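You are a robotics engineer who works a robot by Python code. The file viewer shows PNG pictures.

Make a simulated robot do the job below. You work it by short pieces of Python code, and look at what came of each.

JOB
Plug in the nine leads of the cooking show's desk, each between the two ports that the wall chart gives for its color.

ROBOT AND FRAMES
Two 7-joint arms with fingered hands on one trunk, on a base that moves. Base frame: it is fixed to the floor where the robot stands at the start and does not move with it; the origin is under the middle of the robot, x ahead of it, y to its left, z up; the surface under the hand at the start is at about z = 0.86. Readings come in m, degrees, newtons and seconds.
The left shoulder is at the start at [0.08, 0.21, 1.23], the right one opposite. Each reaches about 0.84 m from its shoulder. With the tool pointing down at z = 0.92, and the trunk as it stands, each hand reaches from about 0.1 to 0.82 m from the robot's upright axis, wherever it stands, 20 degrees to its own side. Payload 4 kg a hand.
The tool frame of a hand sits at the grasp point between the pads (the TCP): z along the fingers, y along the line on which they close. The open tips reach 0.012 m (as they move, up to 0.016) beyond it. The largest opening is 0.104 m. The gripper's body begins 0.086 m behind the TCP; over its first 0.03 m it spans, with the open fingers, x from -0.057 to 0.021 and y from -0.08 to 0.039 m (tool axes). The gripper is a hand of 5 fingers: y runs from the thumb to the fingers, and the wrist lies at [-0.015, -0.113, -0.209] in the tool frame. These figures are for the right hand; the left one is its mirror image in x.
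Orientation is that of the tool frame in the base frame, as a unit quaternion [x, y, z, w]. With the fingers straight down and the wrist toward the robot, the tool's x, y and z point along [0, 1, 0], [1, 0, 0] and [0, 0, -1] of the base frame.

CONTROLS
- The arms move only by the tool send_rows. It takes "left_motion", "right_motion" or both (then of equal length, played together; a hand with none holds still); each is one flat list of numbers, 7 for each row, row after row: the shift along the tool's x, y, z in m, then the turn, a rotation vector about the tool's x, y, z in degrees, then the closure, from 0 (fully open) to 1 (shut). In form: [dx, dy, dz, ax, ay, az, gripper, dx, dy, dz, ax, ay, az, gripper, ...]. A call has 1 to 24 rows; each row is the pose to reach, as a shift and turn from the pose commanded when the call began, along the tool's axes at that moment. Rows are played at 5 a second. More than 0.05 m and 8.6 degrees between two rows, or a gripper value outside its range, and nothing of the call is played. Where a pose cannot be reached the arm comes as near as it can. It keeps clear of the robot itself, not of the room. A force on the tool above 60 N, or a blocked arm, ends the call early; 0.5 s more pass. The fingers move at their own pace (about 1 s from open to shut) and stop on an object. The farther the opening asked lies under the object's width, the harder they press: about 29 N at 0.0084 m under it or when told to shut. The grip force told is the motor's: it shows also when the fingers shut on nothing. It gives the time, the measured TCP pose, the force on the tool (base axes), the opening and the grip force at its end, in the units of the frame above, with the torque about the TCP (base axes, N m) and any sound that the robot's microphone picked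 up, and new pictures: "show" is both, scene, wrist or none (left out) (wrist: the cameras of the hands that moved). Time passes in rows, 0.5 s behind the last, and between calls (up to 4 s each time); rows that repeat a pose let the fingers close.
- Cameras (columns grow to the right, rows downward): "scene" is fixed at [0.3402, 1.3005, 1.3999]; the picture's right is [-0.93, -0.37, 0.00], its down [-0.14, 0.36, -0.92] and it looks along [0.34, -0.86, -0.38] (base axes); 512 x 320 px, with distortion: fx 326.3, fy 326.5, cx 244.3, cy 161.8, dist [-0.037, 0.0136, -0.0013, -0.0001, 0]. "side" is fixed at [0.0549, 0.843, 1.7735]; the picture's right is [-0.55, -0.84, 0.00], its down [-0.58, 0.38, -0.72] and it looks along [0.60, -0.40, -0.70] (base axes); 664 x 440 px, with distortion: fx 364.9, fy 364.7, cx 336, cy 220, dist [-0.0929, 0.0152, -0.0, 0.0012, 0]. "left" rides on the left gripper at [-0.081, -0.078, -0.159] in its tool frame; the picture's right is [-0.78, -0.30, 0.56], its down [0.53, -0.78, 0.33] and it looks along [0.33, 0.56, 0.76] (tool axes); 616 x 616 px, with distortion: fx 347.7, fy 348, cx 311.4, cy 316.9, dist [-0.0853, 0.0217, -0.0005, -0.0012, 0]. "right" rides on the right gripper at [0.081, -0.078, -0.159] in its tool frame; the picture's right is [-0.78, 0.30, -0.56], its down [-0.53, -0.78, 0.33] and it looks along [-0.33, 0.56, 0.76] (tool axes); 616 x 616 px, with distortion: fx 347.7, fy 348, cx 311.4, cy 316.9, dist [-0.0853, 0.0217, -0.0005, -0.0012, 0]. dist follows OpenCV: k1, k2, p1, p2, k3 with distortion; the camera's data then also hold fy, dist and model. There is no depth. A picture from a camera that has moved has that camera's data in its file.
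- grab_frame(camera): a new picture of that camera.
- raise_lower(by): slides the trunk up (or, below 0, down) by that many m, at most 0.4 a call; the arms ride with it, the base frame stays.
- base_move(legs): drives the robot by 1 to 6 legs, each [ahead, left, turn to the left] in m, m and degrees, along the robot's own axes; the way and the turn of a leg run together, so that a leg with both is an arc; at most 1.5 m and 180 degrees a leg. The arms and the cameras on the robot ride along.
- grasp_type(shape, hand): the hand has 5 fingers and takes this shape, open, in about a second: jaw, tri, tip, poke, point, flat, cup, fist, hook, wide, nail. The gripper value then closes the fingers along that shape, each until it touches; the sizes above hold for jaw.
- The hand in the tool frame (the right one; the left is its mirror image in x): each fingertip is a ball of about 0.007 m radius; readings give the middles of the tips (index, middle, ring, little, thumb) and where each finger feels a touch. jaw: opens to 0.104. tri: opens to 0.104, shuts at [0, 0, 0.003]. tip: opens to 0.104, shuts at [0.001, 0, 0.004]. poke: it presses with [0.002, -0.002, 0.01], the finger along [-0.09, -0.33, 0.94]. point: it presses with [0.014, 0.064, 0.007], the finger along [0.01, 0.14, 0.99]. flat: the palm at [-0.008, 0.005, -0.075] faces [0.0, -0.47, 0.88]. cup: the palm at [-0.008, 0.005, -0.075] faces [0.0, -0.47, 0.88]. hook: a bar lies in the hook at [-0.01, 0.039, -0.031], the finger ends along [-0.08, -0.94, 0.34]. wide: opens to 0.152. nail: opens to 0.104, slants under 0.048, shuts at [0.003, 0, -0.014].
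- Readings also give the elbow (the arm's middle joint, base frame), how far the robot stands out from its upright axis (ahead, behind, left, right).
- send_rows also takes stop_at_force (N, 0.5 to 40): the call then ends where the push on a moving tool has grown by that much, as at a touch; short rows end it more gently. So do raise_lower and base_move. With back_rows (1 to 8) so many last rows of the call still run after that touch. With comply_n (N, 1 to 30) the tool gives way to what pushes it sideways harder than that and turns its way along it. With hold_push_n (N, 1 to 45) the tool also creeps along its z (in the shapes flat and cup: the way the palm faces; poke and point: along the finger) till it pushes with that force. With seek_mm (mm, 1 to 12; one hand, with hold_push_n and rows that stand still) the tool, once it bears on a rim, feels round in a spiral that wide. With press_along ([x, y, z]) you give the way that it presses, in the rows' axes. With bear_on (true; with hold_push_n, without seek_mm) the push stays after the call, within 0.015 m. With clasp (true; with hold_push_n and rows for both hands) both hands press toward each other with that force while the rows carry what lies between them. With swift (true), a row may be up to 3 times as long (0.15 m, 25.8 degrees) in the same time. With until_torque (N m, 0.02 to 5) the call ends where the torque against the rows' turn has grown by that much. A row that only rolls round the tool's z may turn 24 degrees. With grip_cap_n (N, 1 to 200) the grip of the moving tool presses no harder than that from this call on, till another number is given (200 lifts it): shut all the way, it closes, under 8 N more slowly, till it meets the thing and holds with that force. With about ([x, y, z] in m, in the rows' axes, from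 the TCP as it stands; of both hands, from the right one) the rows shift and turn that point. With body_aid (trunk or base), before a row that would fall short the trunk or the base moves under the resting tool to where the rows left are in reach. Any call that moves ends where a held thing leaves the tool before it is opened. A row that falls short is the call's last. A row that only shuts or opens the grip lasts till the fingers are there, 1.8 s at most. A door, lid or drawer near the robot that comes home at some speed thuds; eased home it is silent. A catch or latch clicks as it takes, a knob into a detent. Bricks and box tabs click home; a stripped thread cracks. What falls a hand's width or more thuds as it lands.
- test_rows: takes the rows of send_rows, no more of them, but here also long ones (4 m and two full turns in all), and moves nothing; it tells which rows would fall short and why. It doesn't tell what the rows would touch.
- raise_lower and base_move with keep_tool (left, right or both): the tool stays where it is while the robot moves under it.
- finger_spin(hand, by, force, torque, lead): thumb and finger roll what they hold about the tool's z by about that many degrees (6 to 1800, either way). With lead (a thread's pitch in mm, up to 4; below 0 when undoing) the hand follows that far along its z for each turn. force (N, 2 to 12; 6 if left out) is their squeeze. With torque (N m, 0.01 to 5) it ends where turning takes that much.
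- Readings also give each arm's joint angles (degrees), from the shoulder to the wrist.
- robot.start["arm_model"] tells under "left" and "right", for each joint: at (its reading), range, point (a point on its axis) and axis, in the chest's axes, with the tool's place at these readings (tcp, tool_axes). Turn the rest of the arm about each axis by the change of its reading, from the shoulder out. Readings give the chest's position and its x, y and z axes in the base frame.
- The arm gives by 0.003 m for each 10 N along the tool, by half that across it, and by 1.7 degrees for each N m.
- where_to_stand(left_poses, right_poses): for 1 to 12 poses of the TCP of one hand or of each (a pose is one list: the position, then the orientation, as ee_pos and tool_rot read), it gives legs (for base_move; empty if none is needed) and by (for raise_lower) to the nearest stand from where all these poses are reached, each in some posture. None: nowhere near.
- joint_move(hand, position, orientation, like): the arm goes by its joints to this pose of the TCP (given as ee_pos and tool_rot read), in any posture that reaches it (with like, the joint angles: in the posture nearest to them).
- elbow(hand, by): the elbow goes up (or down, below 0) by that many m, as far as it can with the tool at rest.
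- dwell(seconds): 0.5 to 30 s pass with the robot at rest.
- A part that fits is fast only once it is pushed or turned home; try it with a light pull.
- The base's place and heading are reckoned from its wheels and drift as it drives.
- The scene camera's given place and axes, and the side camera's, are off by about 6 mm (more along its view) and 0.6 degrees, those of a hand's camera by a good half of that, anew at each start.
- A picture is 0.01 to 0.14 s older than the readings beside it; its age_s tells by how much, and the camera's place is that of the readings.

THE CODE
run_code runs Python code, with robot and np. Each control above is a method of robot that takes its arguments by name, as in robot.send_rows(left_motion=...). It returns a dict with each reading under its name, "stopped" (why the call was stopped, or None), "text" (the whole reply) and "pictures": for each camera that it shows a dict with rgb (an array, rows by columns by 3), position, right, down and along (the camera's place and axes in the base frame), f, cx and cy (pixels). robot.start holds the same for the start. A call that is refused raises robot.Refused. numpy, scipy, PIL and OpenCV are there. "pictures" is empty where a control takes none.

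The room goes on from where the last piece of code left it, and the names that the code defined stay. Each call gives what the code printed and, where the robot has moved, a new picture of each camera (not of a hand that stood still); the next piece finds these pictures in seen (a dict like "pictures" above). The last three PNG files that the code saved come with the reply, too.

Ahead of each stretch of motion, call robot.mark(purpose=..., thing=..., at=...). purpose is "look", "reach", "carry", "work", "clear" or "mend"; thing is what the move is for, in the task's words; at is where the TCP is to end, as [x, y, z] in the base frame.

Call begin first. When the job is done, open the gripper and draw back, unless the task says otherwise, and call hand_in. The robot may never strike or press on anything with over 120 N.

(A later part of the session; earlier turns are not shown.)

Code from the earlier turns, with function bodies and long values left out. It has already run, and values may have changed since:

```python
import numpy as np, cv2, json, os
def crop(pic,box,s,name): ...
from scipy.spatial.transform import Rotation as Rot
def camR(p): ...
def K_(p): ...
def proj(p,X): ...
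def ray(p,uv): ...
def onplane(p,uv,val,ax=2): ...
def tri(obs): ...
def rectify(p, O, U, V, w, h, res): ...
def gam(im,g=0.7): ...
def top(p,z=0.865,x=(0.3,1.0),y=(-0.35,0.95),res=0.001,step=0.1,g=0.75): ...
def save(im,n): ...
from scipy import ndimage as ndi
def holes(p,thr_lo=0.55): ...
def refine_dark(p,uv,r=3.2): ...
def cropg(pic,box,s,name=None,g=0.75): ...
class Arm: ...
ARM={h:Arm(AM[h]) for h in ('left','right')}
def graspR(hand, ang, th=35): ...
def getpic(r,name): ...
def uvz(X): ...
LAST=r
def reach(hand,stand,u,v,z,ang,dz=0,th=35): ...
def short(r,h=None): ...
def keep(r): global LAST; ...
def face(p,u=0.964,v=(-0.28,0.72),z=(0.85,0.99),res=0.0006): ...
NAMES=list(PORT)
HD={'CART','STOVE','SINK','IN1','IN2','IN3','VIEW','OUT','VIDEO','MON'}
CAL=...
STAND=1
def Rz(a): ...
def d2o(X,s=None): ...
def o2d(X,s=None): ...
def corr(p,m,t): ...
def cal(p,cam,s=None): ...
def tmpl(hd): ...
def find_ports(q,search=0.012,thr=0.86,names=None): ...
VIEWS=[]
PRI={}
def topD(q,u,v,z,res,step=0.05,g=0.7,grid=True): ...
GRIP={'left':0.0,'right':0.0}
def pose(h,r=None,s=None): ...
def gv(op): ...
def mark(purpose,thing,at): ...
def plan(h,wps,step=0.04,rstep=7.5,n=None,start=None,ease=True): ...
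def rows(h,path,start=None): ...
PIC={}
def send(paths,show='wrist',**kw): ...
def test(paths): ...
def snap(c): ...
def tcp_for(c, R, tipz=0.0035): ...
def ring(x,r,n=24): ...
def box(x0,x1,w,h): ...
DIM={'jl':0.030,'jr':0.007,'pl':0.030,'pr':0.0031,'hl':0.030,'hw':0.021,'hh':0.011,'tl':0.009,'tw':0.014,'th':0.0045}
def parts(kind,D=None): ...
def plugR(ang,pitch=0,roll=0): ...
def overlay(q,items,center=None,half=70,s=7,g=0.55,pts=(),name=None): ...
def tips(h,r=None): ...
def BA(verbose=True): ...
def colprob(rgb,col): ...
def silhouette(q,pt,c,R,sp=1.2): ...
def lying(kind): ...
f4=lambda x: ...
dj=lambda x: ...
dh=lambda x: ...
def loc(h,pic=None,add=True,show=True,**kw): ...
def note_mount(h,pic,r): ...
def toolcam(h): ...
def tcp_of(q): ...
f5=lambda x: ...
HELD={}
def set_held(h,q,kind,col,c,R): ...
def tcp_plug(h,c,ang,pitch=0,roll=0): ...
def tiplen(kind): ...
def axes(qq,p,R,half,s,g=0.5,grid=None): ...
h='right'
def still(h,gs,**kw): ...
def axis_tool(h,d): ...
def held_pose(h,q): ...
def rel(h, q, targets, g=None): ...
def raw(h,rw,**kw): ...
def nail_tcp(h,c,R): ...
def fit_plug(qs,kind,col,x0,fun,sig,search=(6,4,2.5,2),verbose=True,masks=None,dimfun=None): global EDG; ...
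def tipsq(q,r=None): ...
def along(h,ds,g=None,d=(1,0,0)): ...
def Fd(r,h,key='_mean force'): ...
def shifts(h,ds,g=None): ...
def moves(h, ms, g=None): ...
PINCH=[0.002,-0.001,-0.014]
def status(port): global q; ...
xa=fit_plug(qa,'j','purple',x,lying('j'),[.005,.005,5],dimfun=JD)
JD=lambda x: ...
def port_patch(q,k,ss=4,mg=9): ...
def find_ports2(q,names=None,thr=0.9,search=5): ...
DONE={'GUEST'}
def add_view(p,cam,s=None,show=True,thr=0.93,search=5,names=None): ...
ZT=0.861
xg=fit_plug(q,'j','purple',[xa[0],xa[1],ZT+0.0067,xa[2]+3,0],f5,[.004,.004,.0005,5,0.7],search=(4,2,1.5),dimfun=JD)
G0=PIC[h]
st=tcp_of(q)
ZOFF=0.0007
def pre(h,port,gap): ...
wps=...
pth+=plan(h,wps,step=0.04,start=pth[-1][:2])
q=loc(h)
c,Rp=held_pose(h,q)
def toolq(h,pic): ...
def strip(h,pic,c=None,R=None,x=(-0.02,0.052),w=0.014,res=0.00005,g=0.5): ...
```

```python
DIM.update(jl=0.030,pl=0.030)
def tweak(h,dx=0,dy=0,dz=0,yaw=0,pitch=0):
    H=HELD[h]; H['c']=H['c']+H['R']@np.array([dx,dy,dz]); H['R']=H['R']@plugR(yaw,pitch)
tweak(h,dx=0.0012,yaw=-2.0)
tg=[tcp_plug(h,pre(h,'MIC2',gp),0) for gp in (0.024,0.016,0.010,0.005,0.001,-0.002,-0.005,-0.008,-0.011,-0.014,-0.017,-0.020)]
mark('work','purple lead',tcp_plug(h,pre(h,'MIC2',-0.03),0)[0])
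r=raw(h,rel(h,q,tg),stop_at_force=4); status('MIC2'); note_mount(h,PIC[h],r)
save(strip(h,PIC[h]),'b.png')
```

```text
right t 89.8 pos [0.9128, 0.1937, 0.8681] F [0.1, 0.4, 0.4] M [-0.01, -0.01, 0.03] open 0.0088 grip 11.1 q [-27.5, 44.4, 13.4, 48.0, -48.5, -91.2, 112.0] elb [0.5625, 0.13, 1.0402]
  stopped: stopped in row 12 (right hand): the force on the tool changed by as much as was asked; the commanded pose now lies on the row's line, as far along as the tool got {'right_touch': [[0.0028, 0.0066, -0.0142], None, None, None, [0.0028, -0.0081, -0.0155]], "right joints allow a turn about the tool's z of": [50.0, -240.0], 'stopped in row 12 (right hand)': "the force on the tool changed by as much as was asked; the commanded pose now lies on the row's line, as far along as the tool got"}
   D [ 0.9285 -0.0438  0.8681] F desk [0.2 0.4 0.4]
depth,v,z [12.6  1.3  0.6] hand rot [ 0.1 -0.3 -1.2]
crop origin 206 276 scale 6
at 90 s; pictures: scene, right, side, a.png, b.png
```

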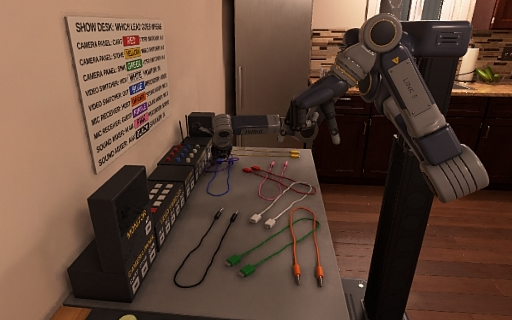

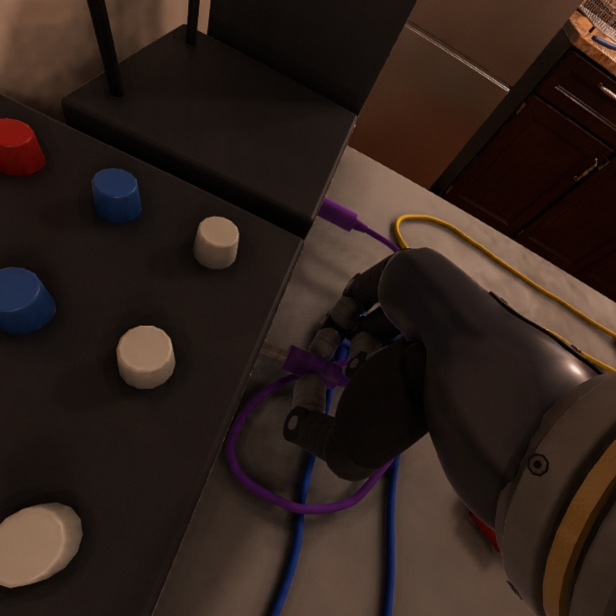

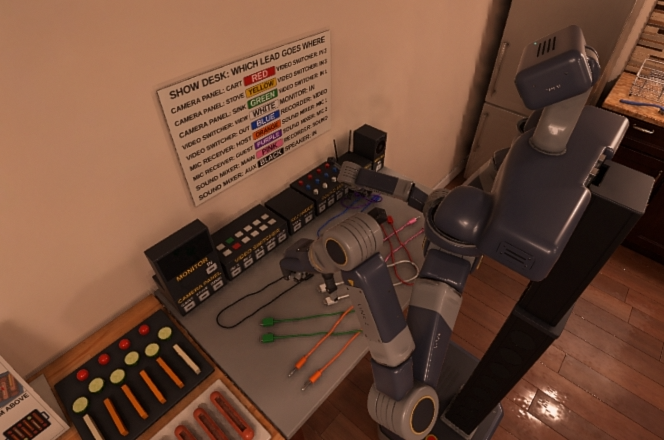

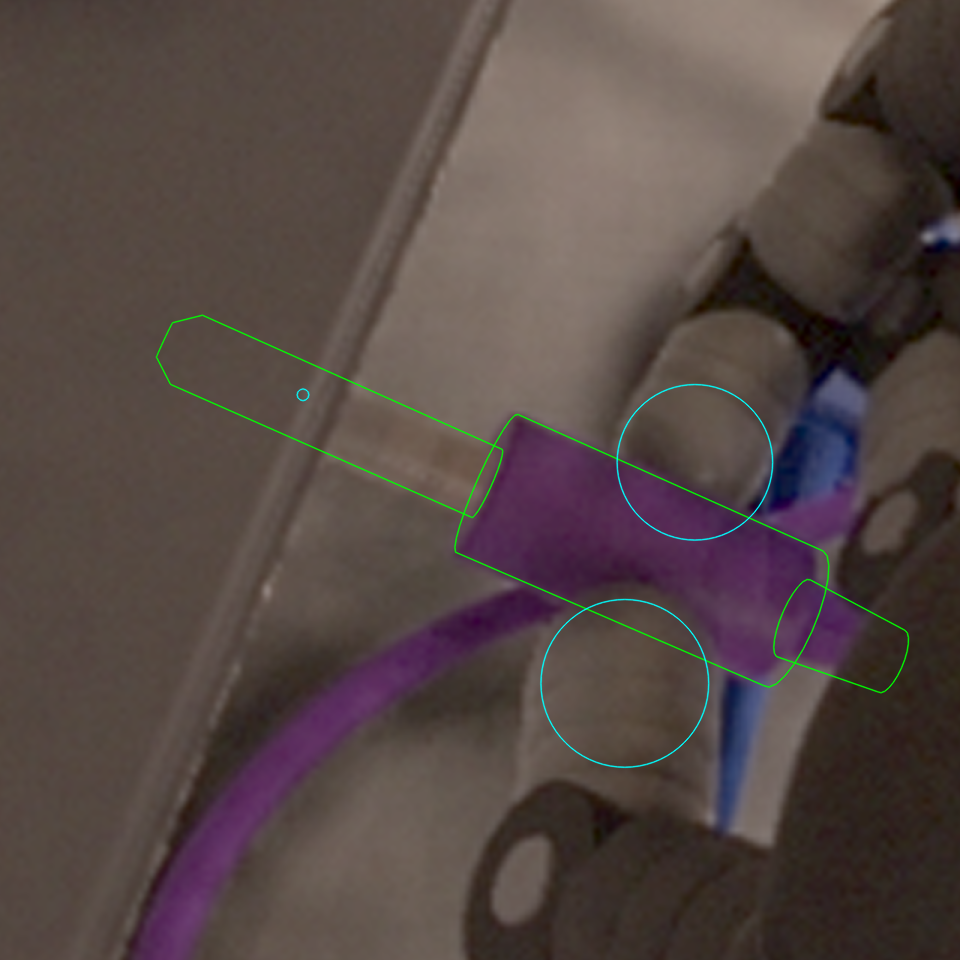

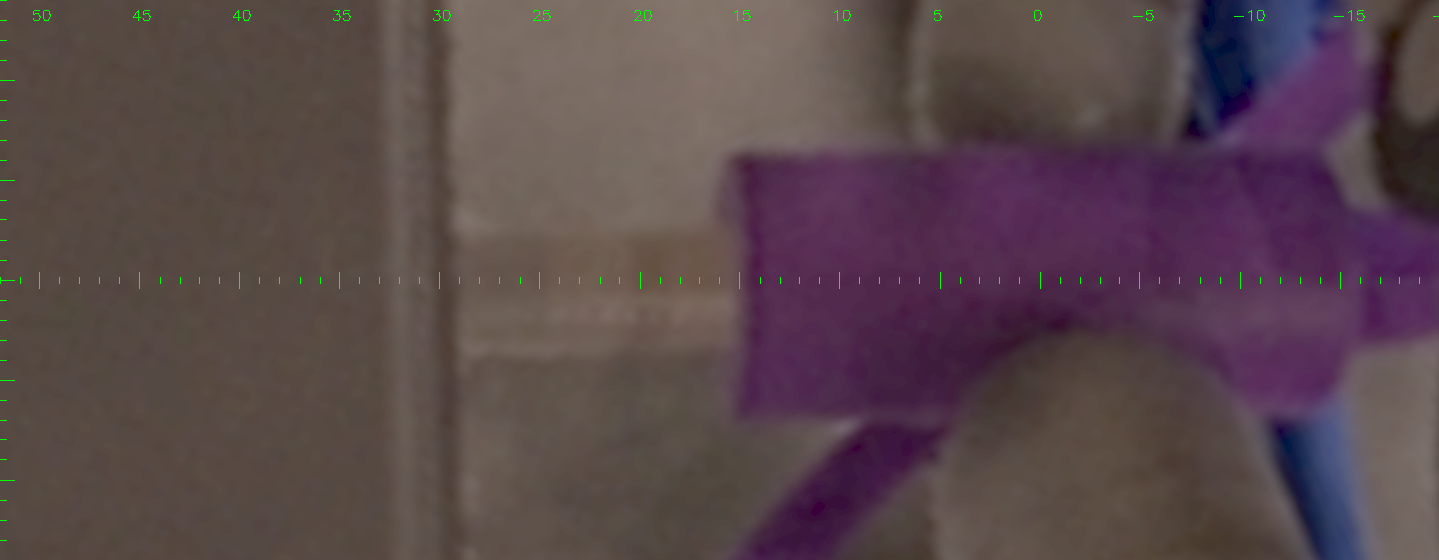

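```python
r=raw(h,moves(h,[([0,0,0.0002*min(i,4)],[0,0,-0.4*min(i,4)]) for i in range(1,12)]),hold_push_n=18,press_along=axis_tool(h,[1,0,0]),about=PINCH,grip_cap_n=24); print(Fd(r,h)); status('MIC2'); note_mount(h,PIC[h],r)
```

```text
right t 92.2 pos [0.9278, 0.1964, 0.8694] F [-10.2, -0.7, 0.3] M [0.0, -0.16, -0.04] open 0.0079 grip 24.2 q [-25.8, 49.1, 13.4, 39.9, -49.0, -89.5, 114.9] elb [0.5837, 0.1384, 1.0583]
  stopped: None {'left_mean force': [-0.2, 0.1, -0.3], 'right_mean force': [-11.7, -1.02, 0.18], 'right_touch': [[0.0037, 0.0056, -0.0138], None, None, None, [0.0012, -0.0078, -0.0156]], "right joints allow a turn about the tool's z of": [30.0, -220.0]}
   D [ 0.9437 -0.045   0.8694] F desk [-10.    2.    0.3]
(array([-11.57,   2.03,   0.18]), array([-0.041, -0.155, -0.04 ]))
depth,v,z [27.2  2.5  1.4] hand rot [ 0.2 -0.1 -2.7]
crop origin 206 276 scale 6
at 92 s; pictures: scene, right, side, a.png
```

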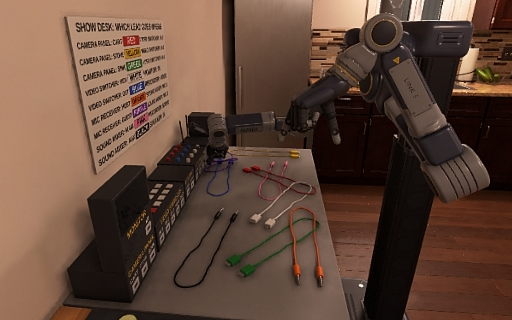

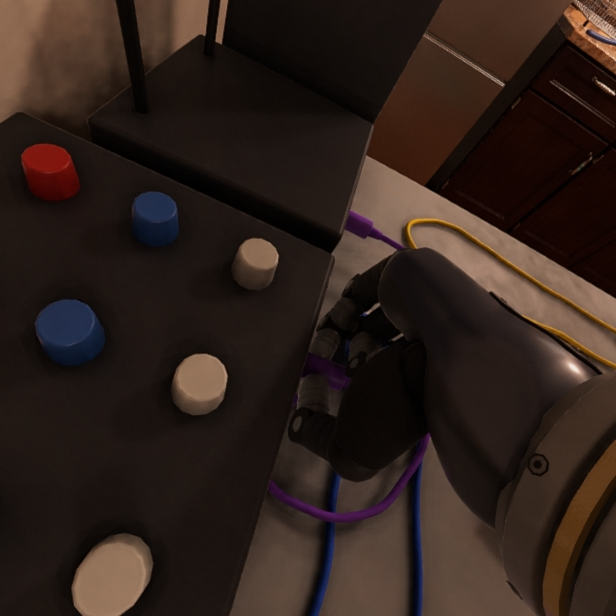

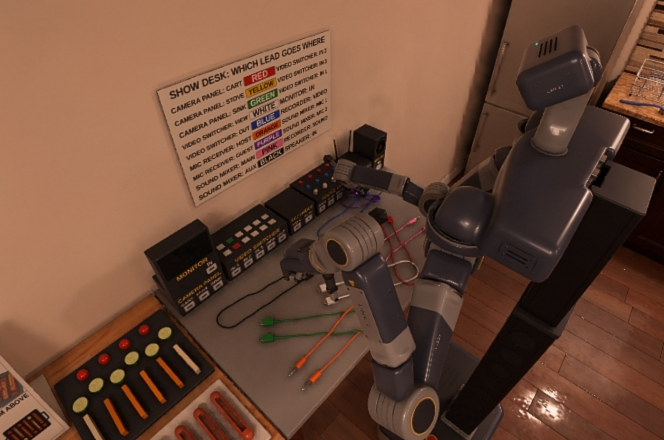

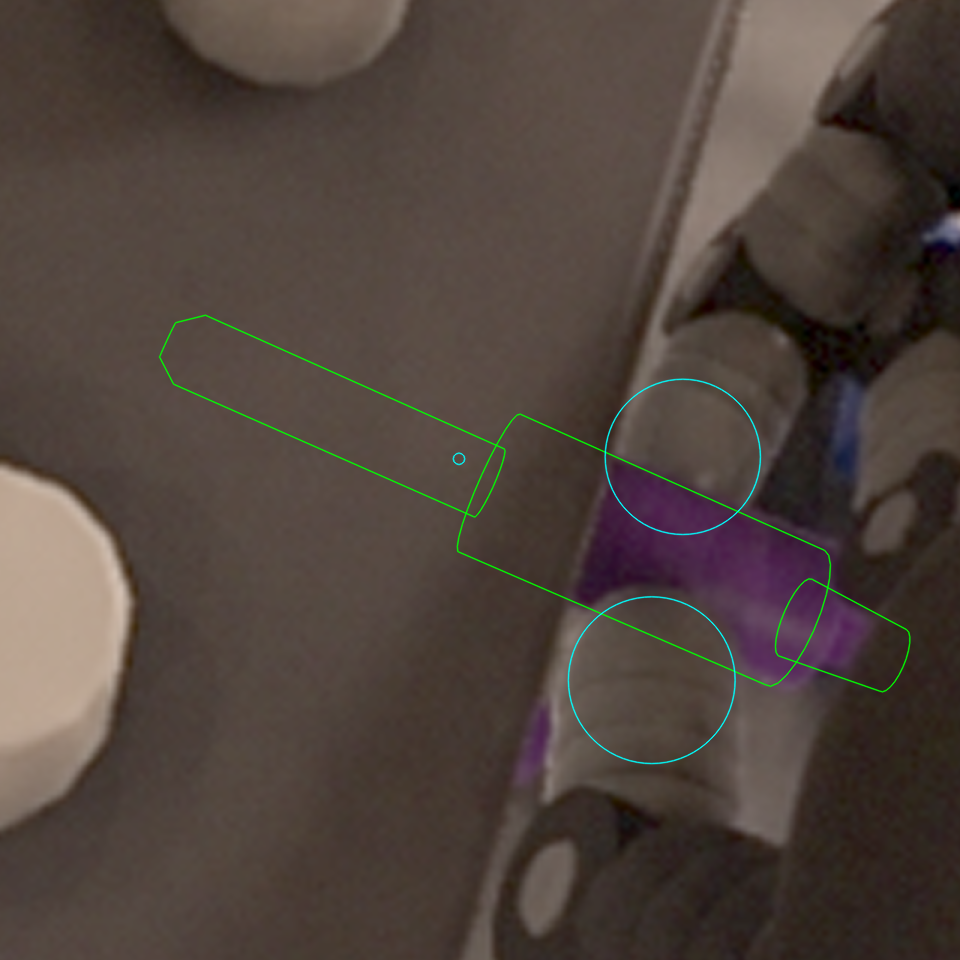

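```python
r=raw(h,shifts(h,[[0,0.0005,0]]+[[0,0.001,0]]*7),hold_push_n=19,press_along=axis_tool(h,[1,0,0])); print(Fd(r,h)); status('MIC2'); note_mount(h,PIC[h],r)
def pull(h):
    u0=pose(h)[0][0]; r=raw(h,shifts(h,[[0,0,0]]*6),hold_push_n=3,press_along=axis_tool(h,[-1,0,0])); print('pull',Fd(r,h,'_wrist_force')[0],'moved mm',round((pose(h)[0][0]-u0)*1e3,1)); note_mount(h,PIC[h],r); return r
if r.get('heard')=='snap': pull(h)
```

```text
right t 94.0 pos [0.9337, 0.1987, 0.8692] F [-16.8, -2.2, 1.3] M [0.03, -0.24, -0.07] open 0.008 grip 24.3 q [-25.2, 51.0, 13.2, 36.5, -49.1, -88.6, 115.9] elb [0.5881, 0.1405, 1.0662]
  stopped: None {'left_mean force': [-0.09, 0.08, -0.18], 'right_mean force': [-14.98, -2.37, 0.24], 'right_touch': [[0.0026, 0.006, -0.0137], None, None, None, [0.0009, -0.0081, -0.0162]], "right joints allow a turn about the tool's z of": [20.0, -210.0], 'heard': 'snap'}
   D [ 0.95   -0.0443  0.8692] F desk [-16.8   2.2   1.3]
(array([-15.08,   1.58,   0.24]), array([-0.033, -0.24 , -0.07 ]))
depth,v,z [32.6  1.9  0.6] hand rot [ 0.1  0.  -2.8]
crop origin 207 276 scale 6
right t 95.4 pos [0.9303, 0.1984, 0.8694] F [4.7, 1.8, -2.5] M [-0.05, 0.09, 0.01] open 0.0071 grip 23.7 q [-26.1, 48.6, 13.3, 41.3, -48.9, -89.8, 114.4] elb [0.5804, 0.1364, 1.0581]
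  stopped: None {'left_mean force': [0.11, -0.22, 0.0], 'right_mean force': [0.1, 0.89, -0.63], 'right_touch': [[0.0033, 0.006, -0.0141], None, None, None, [0.0027, -0.0079, -0.0156]], "right joints allow a turn about the tool's z of": [30.0, -220.0]}
   D [ 0.9466 -0.0437  0.8694] F desk [ 5.   0.5 -2.5]
pull [ 5.01  0.53 -2.5 ] moved mm -3.4
at 95 s; pictures: scene, side, a.png
```

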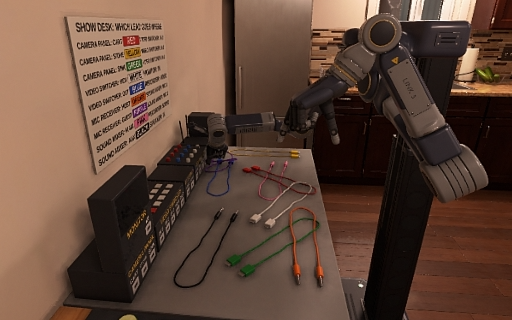

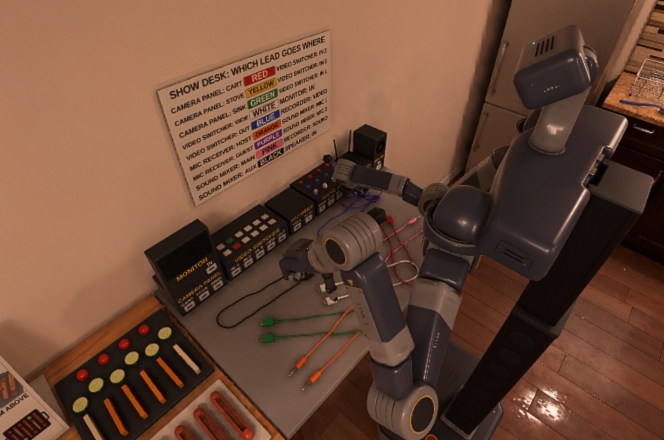

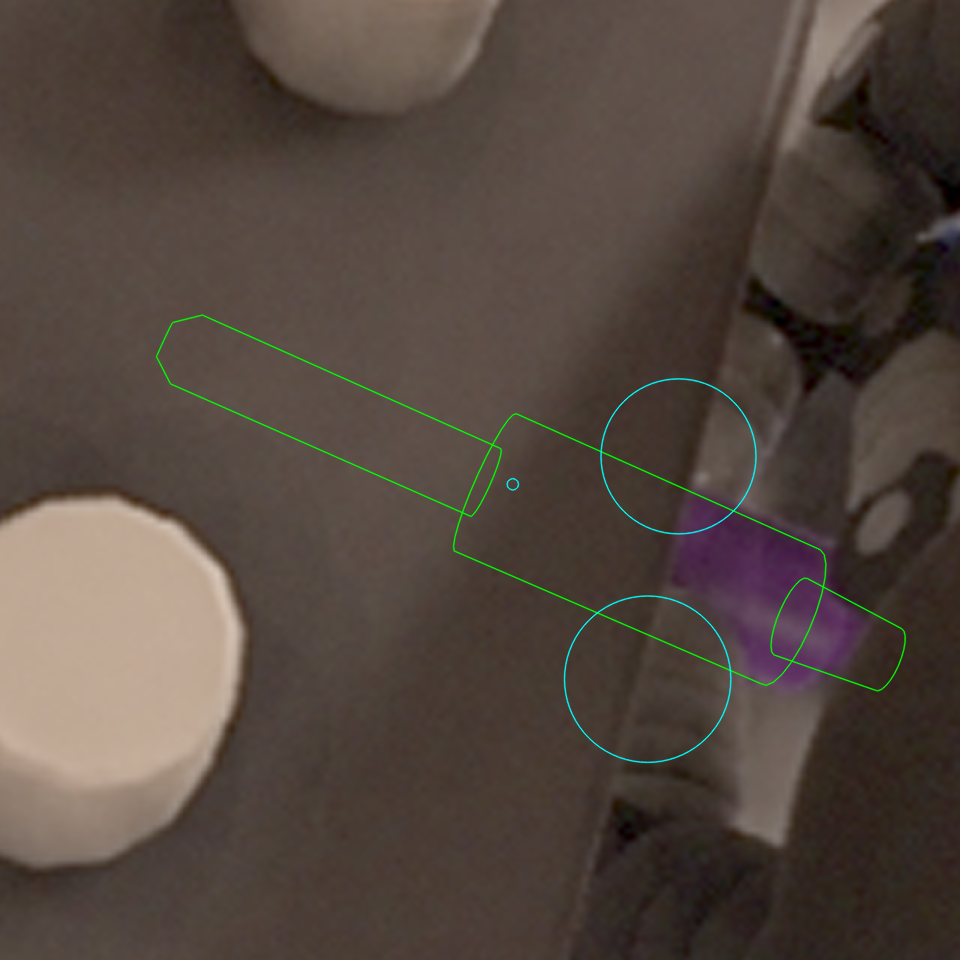

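```python
DONE.add('MIC2')
def release(h,op,thing,back=0.045,up=0.07,extra=None,show='wrist'):
    p,R=pose(h); g=gv(op); mark('clear',thing,p+[-back,0,up])
    pth=[(p,R,g),(p,R,g),(p+[-0.001,0,0.006],R,g),(p+[-0.008,0,0.022],R,g),(p+[-0.55*back,0,0.7*up],R,g),(p+[-back,0,up],R,g)]
    GRIP[h]=g
    if extra: pth=pth[:-1]+plan(h,extra,start=pth[-2][:2])
    r=send({h:pth},show=show)
    if show: note_mount(h,PIC[h],r)
    return r
r=release(h,0.024,'purple lead',back=0.06,up=0.09)
q=loc(h); save(topD(q,(0.70,0.98),(-0.25,0.2),ZT+0.005,0.0004,step=0.05,g=0.55),'a.png')
```

```text
right t 98.3 pos [0.8692, 0.1815, 0.9608] F [-0.2, 0.0, -0.9] M [-0.02, -0.01, 0.01] open 0.0243 grip 0.1 q [-30.9, 41.5, 12.0, 70.7, -49.7, -107.7, 101.1] elb [0.5487, 0.1303, 1.0311]
  stopped: None {"right joints allow a turn about the tool's z of": [90.0, -300.0]}
   D [ 0.8833 -0.0443  0.9608] err mm [-3.4 -0.6  1.4] deg [ 0.1 -0.2  0.1] rows 6
right 1 AUX(0.2,0.4|0.97) MIC1(0.3,0.4|0.96) HOST(-0.4,1.3|0.95) SPK(-0.4,1.4|0.97)
   view shift mm [0.  0.2 1.4] deg [0.08 0.03 0.02]
at 98 s; pictures: scene, right, side, a.png
```

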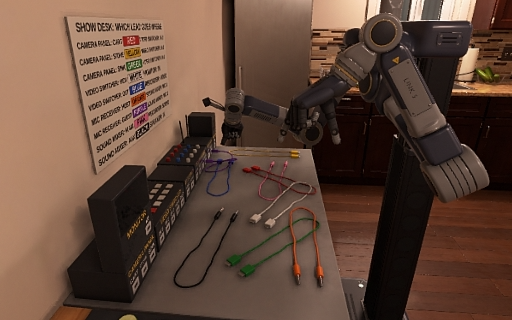

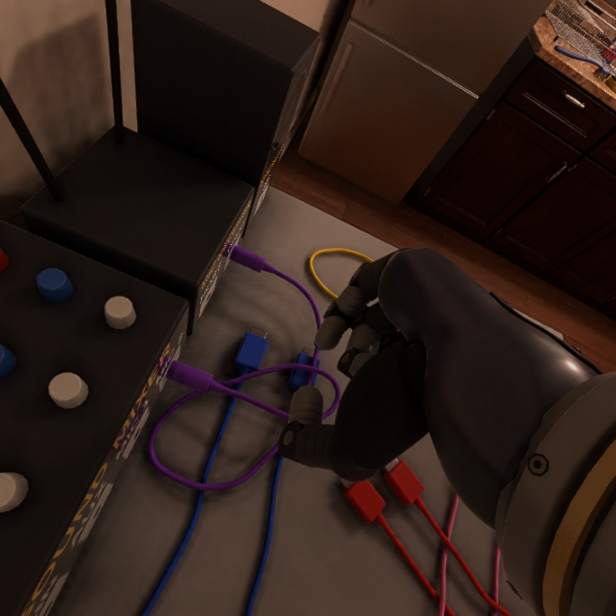

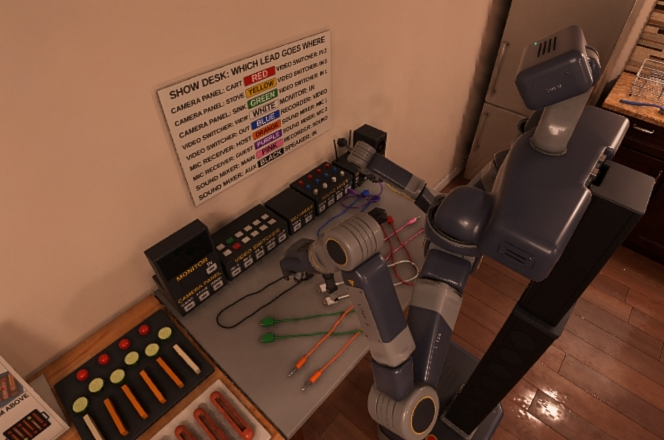

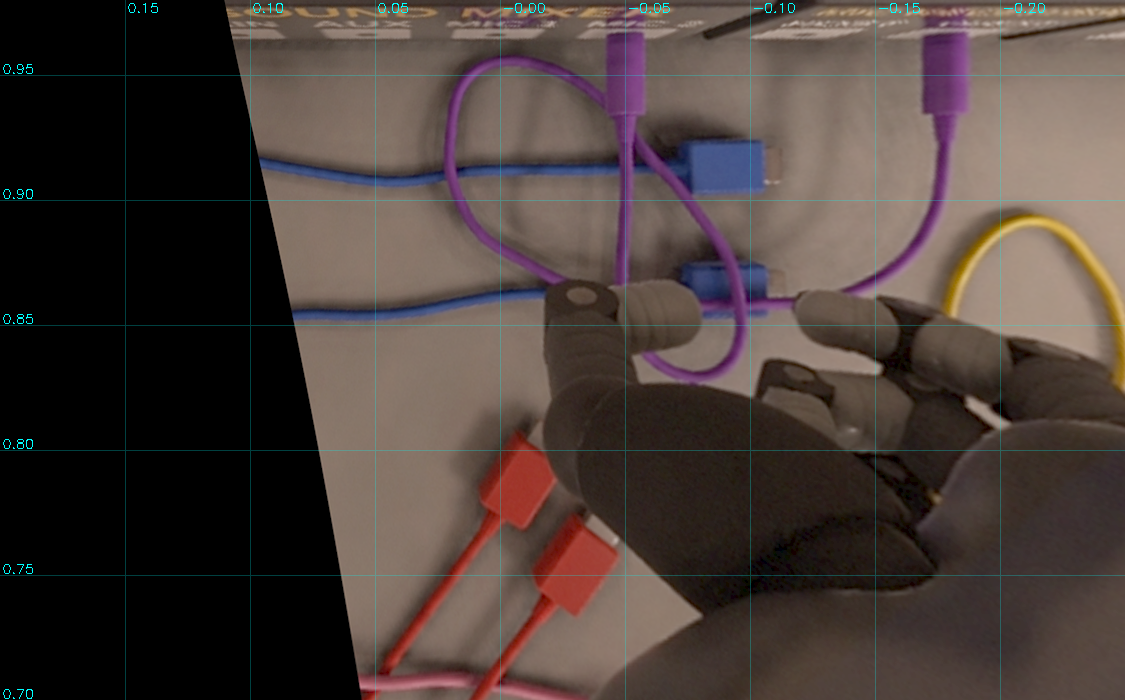

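```python
TIP=np.array([0,-0.0007,0.0037])
def tip_tcp(c,R): return np.array(c,float)-R@TIP
h='left'; Rh=graspR('left',-90,10); a0=np.array([0.876,0.172,ZT+0.0095])
pl=plan('left',[(tip_tcp(a0,Rh)+[-0.05,0.08,0.12],Rh,gv(0.04)),(tip_tcp(a0,Rh)+[0,0,0.035],Rh,gv(0.014))],n=14)
pr=plan('right',[(np.array([0.84,-0.17,1.01]),graspR('right',30,10)),(np.array([0.77,-0.30,1.02]),graspR('right',70,5))],n=12)
t=test({'left':pl,'right':pr+[pr[-1]]*2})
if 'every row is in reach' in t['text']:
    mark('mend','blue lead',tip_tcp(a0,Rh)); r=send({'left':pl,'right':pr}); note_mount('left',PIC['left'],r); note_mount('right',PIC['right'],r)
    q=loc('left'); qr=loc('right'); BA(); q=loc('left',add=False)
    save(topD(q,(0.70,0.98),(0.0,0.5),ZT+0.003,0.0004,step=0.05,g=0.6),'a.png'); print(r['left_fingertips'])
```

```text
left hand would fall short: row 8, 9, 10, 11, 12, 13, 14 (row 8: joint 1, 2 at its end (1 is at the shoulder); short by 0.03 m and 1.0 degrees; another posture of the arm reaches the last pose; with body_aid the robot looks for a place from which the rows are in reach)
left fingertips at the last pose, as now bent (base frame): [[0.863, 0.402, 0.907], [0.799, 0.403, 0.953], [0.791, 0.419, 0.958], [0.787, 0.43, 0.963], [0.749, 0.372, 0.906]]
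right fingertips at the last pose, as now bent (base frame): [[0.846, -0.095, 1.034], [0.822, -0.106, 1.067], [0.816, -0.123, 1.073], [0.814, -0.134, 1.079], [0.806, -0.092, 1.035]]
at 98 s; pictures: scene, side
```

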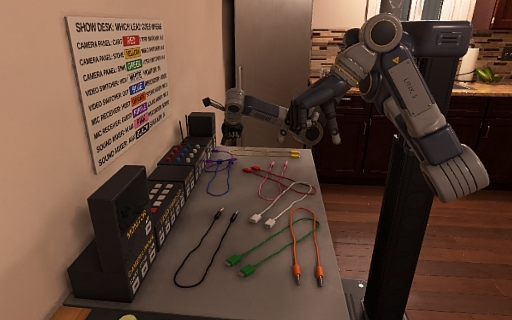

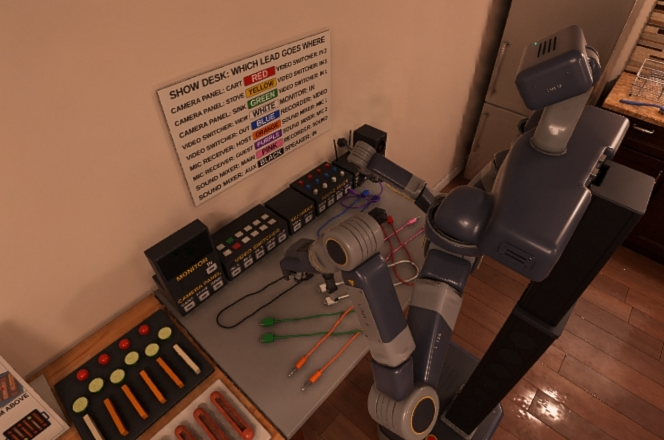

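```python
def chest(r=None):
    r=r or LAST; C=np.array(r['chest axes']).T; return o2d(np.array(r['chest position'])),Rz(CAL['stand'][STAND][2]).T@C
def ikD(h,p,R,q0):
    c,C=chest(); return ARM[h].ik(C.T@(p-c),C.T@R,q0)
def fkD(h,qq):
    c,C=chest(); p,R,pts,_=ARM[h].fk(qq,True); return c+C@p,C@R,c+pts@C.T
q0=np.array(LAST['left_joint angles'])
for pt in ([0.74,0.33,1.08],[0.70,0.42,1.12],[0.80,0.27,1.02]):
    Rt=graspR('left',-90,5)
    for seed in ([20,20,10,110,0,-100,0],[60,10,60,110,30,-100,0]):
        q1,e,m=ikD('left',np.array(pt),Rt,seed); print(pt,q1.round(0),round(e,4),round(m))
        for t_ in np.linspace(0,1,6):
            p,R,pts=fkD('left',q0+(q1-q0)*t_); print('    tcp',p.round(2),'elbow',pts[3].round(2),'wrist',pts[5].round(2))
```

```text
[0.74, 0.33, 1.08] [  64.   49.  -58.  128.   46. -104.   33.] 0.0 11
    tcp [0.6  0.5  1.18] elbow [0.33 0.57 1.14] wrist [0.49 0.52 1.38]
    tcp [0.54 0.43 1.02] elbow [0.26 0.45 1.05] wrist [0.49 0.54 1.22]
    tcp [0.59 0.29 0.99] elbow [0.3  0.33 0.99] wrist [0.52 0.47 1.13]
    tcp [0.68 0.22 1.06] elbow [0.41 0.3  0.97] wrist [0.59 0.42 1.17]
    tcp [0.73 0.24 1.12] elbow [0.5  0.38 0.99] wrist [0.62 0.39 1.26]
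    tcp [0.74 0.33 1.08] elbow [0.49 0.51 1.07] wrist [0.63 0.36 1.29]
[0.74, 0.33, 1.08] [  51.   38.  -41.  128.   35. -113.   22.] 0.0 2
    tcp [0.6  0.5  1.18] elbow [0.33 0.57 1.14] wrist [0.49 0.52 1.38]
    tcp [0.54 0.45 1.02] elbow [0.26 0.46 1.06] wrist [0.49 0.54 1.23]
    tcp [0.55 0.32 0.97] elbow [0.28 0.35 1.  ] wrist [0.51 0.48 1.14]
    tcp [0.64 0.24 1.01] elbow [0.37 0.3  0.97] wrist [0.58 0.42 1.15]
    tcp [0.71 0.25 1.06] elbow [0.47 0.34 0.98] wrist [0.62 0.39 1.23]
    tcp [0.74 0.33 1.08] elbow [0.51 0.45 1.03] wrist [0.63 0.36 1.29]
[0.7, 0.42, 1.12] [ 91.  67. -59. 126.  74. -92.  25.] 0.0 16
    tcp [0.6  0.5  1.18] elbow [0.33 0.57 1.14] wrist [0.49 0.52 1.38]
    tcp [0.55 0.42 1.03] elbow [0.26 0.42 1.04] wrist [0.47 0.54 1.21]
    tcp [0.63 0.3  1.05] elbow [0.33 0.31 0.98] wrist [0.51 0.49 1.14]
    tcp [0.72 0.28 1.17] elbow [0.46 0.33 0.97] wrist [0.58 0.47 1.21]
    tcp [0.74 0.31 1.21] elbow [0.5  0.47 1.03] wrist [0.59 0.46 1.32]
    tcp [0.7  0.42 1.12] elbow [0.39 0.58 1.14] wrist [0.59 0.45 1.33]
[0.7, 0.42, 1.12] [ 91.  67. -59. 126.  74. -92.  25.] 0.0 16
    tcp [0.6  0.5  1.18] elbow [0.33 0.57 1.14] wrist [0.49 0.52 1.38]
    tcp [0.55 0.42 1.03] elbow [0.26 0.42 1.04] wrist [0.47 0.54 1.21]
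    tcp [0.63 0.3  1.05] elbow [0.33 0.31 0.98] wrist [0.51 0.49 1.14]
    tcp [0.72 0.28 1.17] elbow [0.46 0.32 0.97] wrist [0.58 0.47 1.21]
    tcp [0.74 0.31 1.21] elbow [0.5  0.46 1.03] wrist [0.59 0.46 1.32]
    tcp [0.7  0.42 1.12] elbow [0.39 0.58 1.14] wrist [0.59 0.45 1.33]
[0.8, 0.27, 1.02] [   5.   23.   -7.  116.    5. -102.    7.] 0.0 13
    tcp [0.6  0.5  1.18] elbow [0.33 0.57 1.14] wrist [0.49 0.52 1.38]
    tcp [0.56 0.49 1.03] elbow [0.28 0.49 1.07] wrist [0.51 0.55 1.25]
    tcp [0.56 0.4  0.93] elbow [0.28 0.4  1.01] wrist [0.53 0.51 1.14]
    tcp [0.61 0.3  0.9 ] elbow [0.33 0.33 0.98] wrist [0.59 0.43 1.11]
    tcp [0.7  0.25 0.94] elbow [0.42 0.3  0.97] wrist [0.65 0.36 1.15]
    tcp [0.8  0.27 1.02] elbow [0.51 0.32 0.99] wrist [0.69 0.3  1.23]
[0.8, 0.27, 1.02] [   7.   23.   -9.  116.    6. -102.    8.] 0.0 13
    tcp [0.6  0.5  1.18] elbow [0.33 0.57 1.14] wrist [0.49 0.52 1.38]
    tcp [0.56 0.49 1.03] elbow [0.28 0.49 1.07] wrist [0.51 0.55 1.25]
    tcp [0.56 0.4  0.93] elbow [0.28 0.4  1.01] wrist [0.53 0.5  1.14]
    tcp [0.61 0.3  0.9 ] elbow [0.33 0.33 0.98] wrist [0.59 0.43 1.11]
    tcp [0.7  0.25 0.94] elbow [0.42 0.3  0.97] wrist [0.65 0.35 1.15]
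    tcp [0.8  0.27 1.02] elbow [0.51 0.32 0.99] wrist [0.69 0.3  1.23]
at 98 s; pictures: none, as the robot has not moved
```

```python
mark('clear','purple lead',pr[-1][0]); r=send({'right':pr}); note_mount('right',PIC['right'],r)
Rt=graspR('left',-90,5); pt=np.array([0.76,0.32,1.07]); q1,e,m=ikD('left',pt,Rt,[55,42,-48,125,40,-105,28]); print(q1.round(0),e,m)
mark('mend','blue lead',tip_tcp(a0,Rh))
r=keep(robot.joint_move(hand='left',position=[float(a) for a in d2o(pt)],orientation=[float(a) for a in Rot.from_matrix(Rz(CAL['stand'][STAND][2])@Rt).as_quat()],like=[float(a) for a in q1])); short(r,'left')
pl=plan('left',[(tip_tcp(a0,Rh)+[-0.02,0.02,0.08],Rh,gv(0.02)),(tip_tcp(a0,Rh)+[0,0,0.035],Rh,gv(0.014))])
t=test({'left':pl})
if 'every row is in reach' in t['text']:
    r=send({'left':pl}); note_mount('left',PIC['left'],r)
    q=loc('left'); qr=loc('right'); BA(); q=loc('left',add=False)
    save(topD(q,(0.70,0.98),(0.0,0.5),ZT+0.003,0.0004,step=0.05,g=0.6),'a.png'); print(r['left_fingertips'])
```

```text
right t 102.0 pos [0.825, -0.0937, 1.0212] F [-0.5, 0.6, -0.5] M [0.01, 0.02, 0.01] open 0.0243 grip 0.0 q [15.1, 29.5, 25.1, 110.3, 4.2, -103.7, -17.4] elb [0.5551, 0.0035, 0.9997]
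  stopped: None {"right joints allow a turn about the tool's z of": [200.0, -190.0]}
   D [ 0.7695 -0.2988  1.0212] err mm [-0.5  1.2  1.2] deg [-0.5  0.3 -0.5] rows 12
[ 72.  74. -79. 125.  57. -80.  51.] 4.4164433070593666e-16 22.113169732583827
Traceback (most recent call last):
  File "code62", line 5, in <module>
    r=keep(robot.joint_move(hand='left',position=[float(a) for a in d2o(pt)],orientation=[float(a) for a in Rot.from_matrix(Rz(CAL['stand'][STAND][2])@Rt).as_quat()],like=[float(a) for a in q1])); short(r,'left')
           ~~~~~~~~~~~~~~~~^^^^^^^^^^^^^^^^^^^^^^^^^^^^^^^^^^^^^^^^^^^^^^^^^^^^^^^^^^^^^^^^^^^^^^^^^^^^^^^^^^^^^^^^^^^^^^^^^^^^^^^^^^^^^^^^^^^^^^^^^^^^^^^^^^^^^^^^^^^^^^^^^^^^^^^^^^^^^^^^^^^^^^^
Refused: it found no way there; nothing moved
at 102 s; pictures: scene, right, side
```

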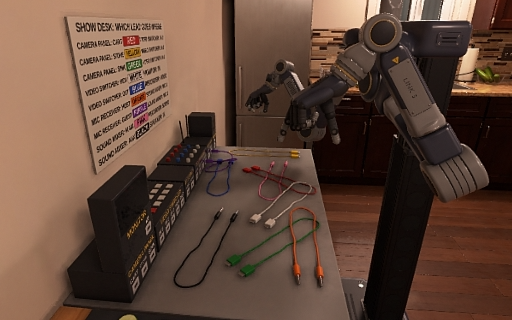

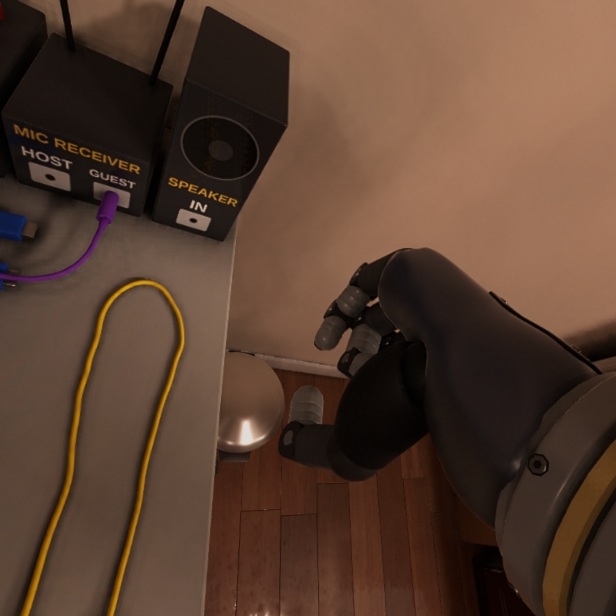

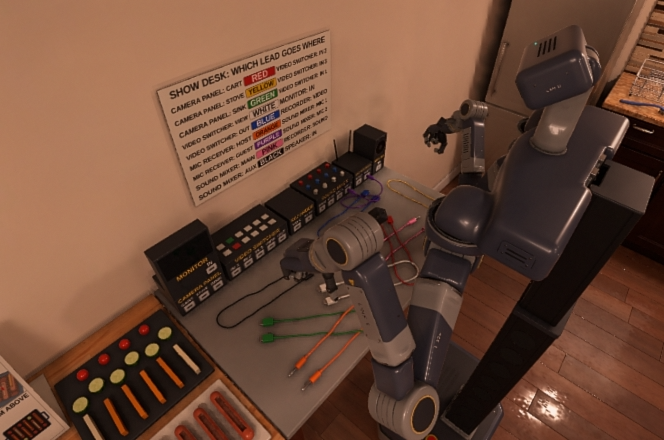

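```python
q0=np.array(LAST['left_joint angles']); cand=[]
for pt in ([0.74,0.33,1.0],[0.70,0.40,1.0],[0.78,0.27,1.0],[0.72,0.40,1.05],[0.68,0.48,1.05],[0.74,0.33,1.04]):
  for ang_,th_ in ((-90,5),(-60,10)):
    Rt=graspR('left',ang_,th_); c_,C_=chest()
    for seed in ([20,20,10,110,0,-100,0],[50,40,-40,120,35,-100,20],[75,70,-70,120,60,-85,40],[90,90,-90,120,70,-60,60]):
        q1,e,m=ARM['left'].ik(C_.T@(np.array(pt)-c_),C_.T@Rt,seed,center=0.0)
        if e>1e-3 or m<5: continue
        tr=np.array([fkD('left',q0+(q1-q0)*t_)[0] for t_ in np.linspace(0,1,21)]); a_,b_=tr[0],tr[-1]; d_=(b_-a_)/np.linalg.norm(b_-a_)
        s_=np.clip((tr-a_)@d_,0,np.linalg.norm(b_-a_)); dev=np.linalg.norm(tr-a_-s_[:,None]*d_,axis=1).max()
        cand.append((round(dev,3),round(tr[:,2].min(),3),pt,ang_,q1.round(0)))
for c_ in sorted([c_ for c_ in cand if c_[1]>c_[2][2]-0.045],key=lambda c:c[0])[:14]: print(c_)
```

```text
(np.float64(0.175), np.float64(0.967), [0.74, 0.33, 1.0], -60, array([ 74.,  54., -94., 130.,  23., -93.,  78.]))
(np.float64(0.182), np.float64(0.962), [0.78, 0.27, 1.0], -60, array([ 53.,  57., -89., 121.,  23., -98.,  89.]))
(np.float64(0.186), np.float64(0.973), [0.7, 0.4, 1.0], -60, array([102.,  51., -97., 134.,  29., -84.,  59.]))
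(np.float64(0.186), np.float64(0.973), [0.78, 0.27, 1.0], -90, array([ 62.,  59., -89., 120.,  36., -80.,  55.]))
(np.float64(0.19), np.float64(0.979), [0.74, 0.33, 1.0], -90, array([ 82.,  56., -91., 127.,  41., -77.,  41.]))
(np.float64(0.287), np.float64(0.992), [0.78, 0.27, 1.0], -60, array([  50.,   80., -101.,  121.,   38.,  -86.,  109.]))
(np.float64(0.294), np.float64(1.012), [0.74, 0.33, 1.04], -60, array([ 69.,  88., -97., 132.,  46., -81., 102.]))
(np.float64(0.295), np.float64(0.996), [0.74, 0.33, 1.0], -60, array([  69.,   80., -105.,  130.,   35.,  -80.,  102.]))
(np.float64(0.309), np.float64(1.0), [0.78, 0.27, 1.0], -90, array([  60.,   84., -102.,  120.,   45.,  -64.,   74.]))
(np.float64(0.311), np.float64(1.02), [0.72, 0.4, 1.05], -60, array([ 89.,  90., -95., 133.,  51., -70.,  85.]))
(np.float64(0.312), np.float64(1.0), [0.7, 0.4, 1.0], -60, array([  94.,   81., -108.,  134.,   36.,  -67.,   86.]))
(np.float64(0.312), np.float64(1.02), [0.74, 0.33, 1.04], -90, array([ 78.,  90., -96., 128.,  57., -60.,  62.]))
(np.float64(0.321), np.float64(1.0), [0.74, 0.33, 1.0], -90, array([  78.,   84., -104.,  127.,   46.,  -58.,   63.]))
(np.float64(0.323), np.float64(1.028), [0.72, 0.4, 1.05], -90, array([ 96.,  90., -94., 127.,  70., -54.,  40.]))
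at 102 s; pictures: none, as the robot has not moved
```

```python
def jmove(h,pt,Rt,like=None):
    kw={} if like is None else {'like':[float(a) for a in like]}
    r=keep(robot.joint_move(hand=h,position=[float(a) for a in d2o(np.array(pt,float))],orientation=[float(a) for a in Rot.from_matrix(Rz(CAL['stand'][STAND][2])@Rt).as_quat()],**kw)); short(r,h); return r
r=jmove('left',[0.78,0.27,1.0],graspR('left',-90,5),[62,59,-89,120,36,-80,55])
pl=plan('left',[(tip_tcp(a0,Rh)+[-0.02,0.02,0.07],Rh,gv(0.02)),(tip_tcp(a0,Rh)+[0,0,0.035],Rh,gv(0.014))],n=6)
t=test({'left':pl})
if 'every row is in reach' in t['text']:
    r=send({'left':pl}); note_mount('left',PIC['left'],r)
    q=loc('left'); qr=loc('right'); BA(); q=loc('left',add=False)
    save(topD(q,(0.70,0.98),(0.0,0.5),ZT+0.003,0.0004,step=0.05,g=0.6),'a.png'); print(r['left_fingertips'])
```

```text
left t 109.7 pos [0.6885, 0.4591, 1.0] F [-0.6, 0.8, 0.0] M [-0.02, -0.02, -0.02] open 0.104 grip 0.0 q [62.2, 56.3, -87.1, 120.5, 34.7, -81.8, 52.5] elb [0.3573, 0.65, 1.1036]
every row is in reach
left fingertips at the last pose, as now bent (base frame): [[0.863, 0.404, 0.907], [0.799, 0.405, 0.954], [0.791, 0.42, 0.959], [0.787, 0.432, 0.964], [0.749, 0.373, 0.907]]
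left t 111.3 pos [0.8066, 0.388, 0.909] F [-0.7, -0.6, 0.0] M [0.02, 0.01, 0.0] open 0.0177 grip 0.0 q [36.5, 50.5, -84.1, 90.1, 25.8, -65.1, 58.3] elb [0.4502, 0.5957, 1.0768]
  stopped: None {"left joints allow a turn about the tool's z of": [150.0, -150.0]}
   D [0.8761 0.1714 0.909 ] err mm [-0.6 -1.3 -0.1] deg [ 0.3  0.2 -0.1] rows 6
left 1 SOUND(0.2,1.3|0.98) MAIN(0.1,1.1|0.99) AUX(0.3,0.7|0.99) MIC1(0.4,0.5|0.98)
   view shift mm [ 0.9 -0.3 -0.1] deg [ 0.03 -0.05  0.13]
right 1 HOST(-1.0,-0.3|0.99) SPK(-0.5,0.2|0.99)
   view shift mm [ 0.7 -0.3 -0.6] deg [ 0.03  0.05 -0.05]
left mount mm [-0.  -2.8  1.4] deg [ 0.09 -0.06 -0.17] sd [0.9 0.9 1. ] [0.1  0.08 0.07]
right mount mm [ 0.6  2.8 -5. ] deg [0.07 0.31 0.39] sd [0.4 0.5 0.8] [0.07 0.05 0.06]
stand 1 [ 0.004 -0.003] 14.93 sd [0.0006 0.001  0.0013] port z 0.883 0.001 MON z 0.9627
rms px [0.01, 0.02, 0.04, 0.02, 0.26, 0.19, 0.05, 0.03] view d mm [0.5, 0.1, 0.3, 0.8, 0.8, 1.7, 0.3, 0.9]
left 1 SOUND(0.3,0.5|0.98) MAIN(0.0,0.5|0.98) AUX(-0.3,0.5|0.98) MIC1(0.0,0.2|0.98)
   view shift mm [ 0.1 -0.3  0.3] deg [ 0.   -0.05  0.06]
[[-0.0009, 0.0143, 0.0028], [0.0092, -0.0038, -0.0474], [0.0255, -0.0074, -0.0543], [0.0363, -0.0083, -0.0626], [-0.0006, -0.0191, 0.0023]]
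at 111 s; pictures: scene, left, side, a.png
```

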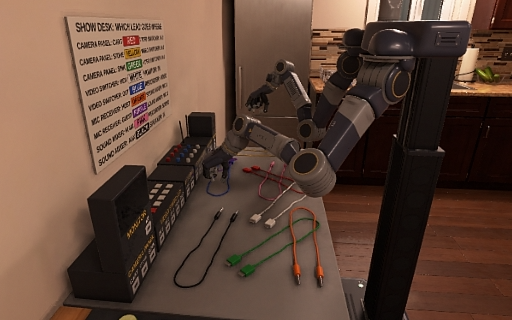

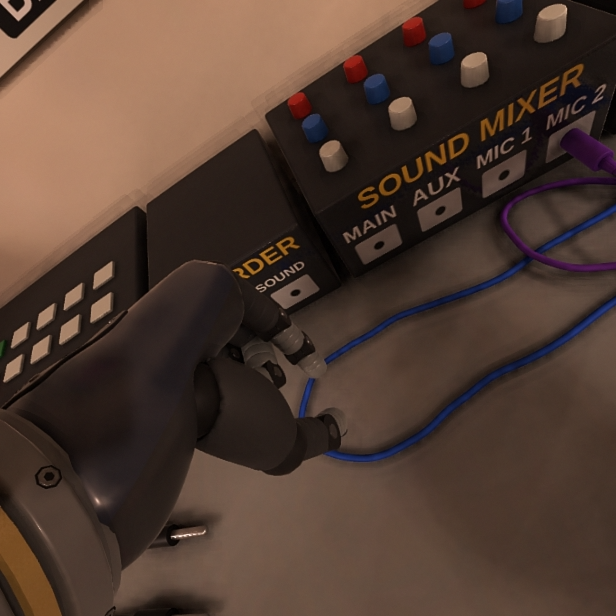

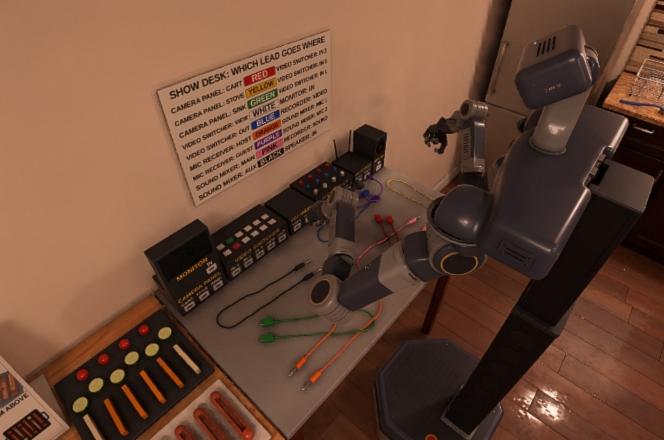

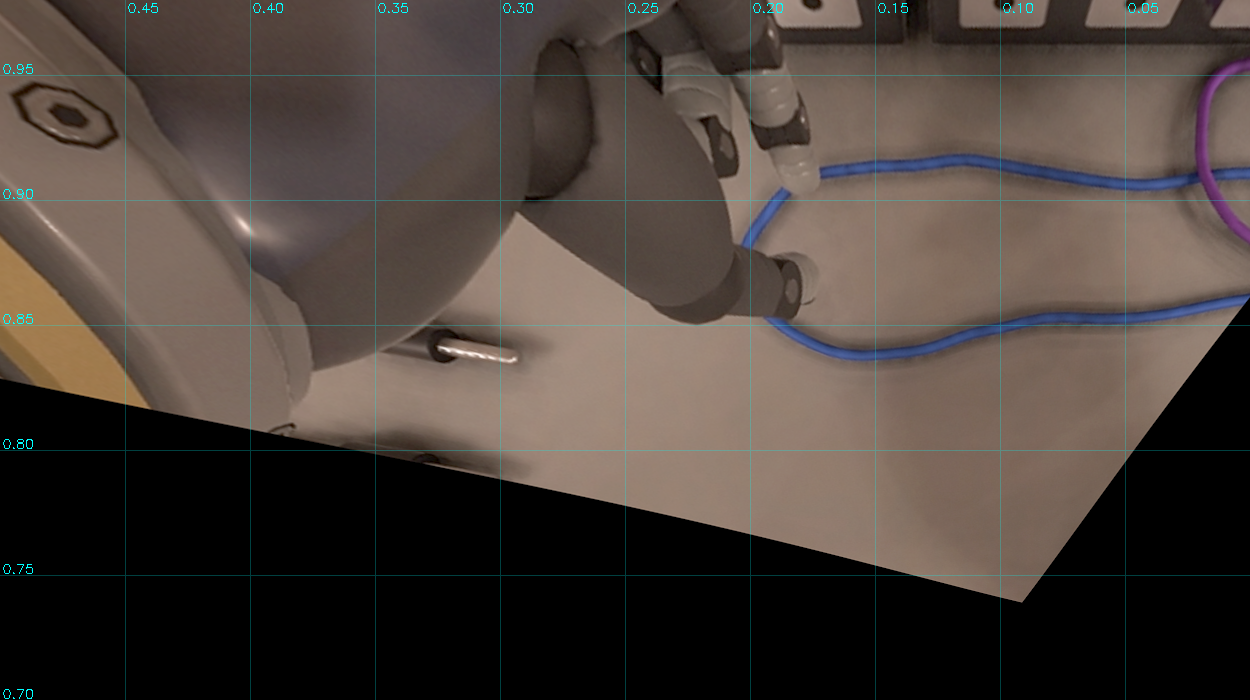

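```python
h='left'; st=tcp_of(q); g=gv(0.012)
pth=plan(h,[(tip_tcp(a0,Rh)+[0,0,0.003],Rh,g)],step=0.014,start=st)
r=raw(h,rows(h,pth,start=st))
dv=np.r_[0,0,0.004,0.012+np.arange(16)*0.0133,0.215]
r=raw(h,shifts(h,[[0.013*min(1,s_/0.1),s_,0] for s_ in dv]),hold_push_n=2,press_along=axis_tool(h,[0,0,-1])); note_mount(h,PIC[h],r)
q=loc(h); save(topD(q,(0.70,0.98),(-0.1,0.45),ZT+0.005,0.0004,step=0.05,g=0.6),'a.png')
```

```text
left t 112.5 pos [0.8081, 0.3899, 0.877] F [0.4, -0.3, 0.2] M [-0.03, -0.02, 0.01] open 0.0127 grip 0.0 q [37.7, 47.6, -87.2, 87.0, 22.4, -59.7, 59.5] elb [0.4414, 0.5914, 1.0661]
  stopped: None {"left joints allow a turn about the tool's z of": [40.0, -140.0]}
   D [0.8782 0.1726 0.877 ] F desk [ 0.3 -0.4  0.2]
left t 117.0 pos [0.7643, 0.6023, 0.8735] F [0.1, -1.4, 1.2] M [-0.01, -0.02, -0.01] open 0.0135 grip 0.2 q [66.4, 53.1, -88.7, 80.4, 50.8, -46.7, 20.6] elb [0.3352, 0.642, 1.0878]
  stopped: None {"left joints allow a turn about the tool's z of": [100.0, -150.0]}
   D [0.8906 0.3891 0.8735] F desk [-0.3 -1.4  1.2]
left 1 VIEW(0.3,0.4|0.98) OUT(0.2,0.6|0.98) VIDEO(-0.5,1.2|0.98)
   view shift mm [-0.5  0.2  1. ] deg [ 0.02  0.03 -0.05]
at 117 s; pictures: scene, left, side, a.png
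```

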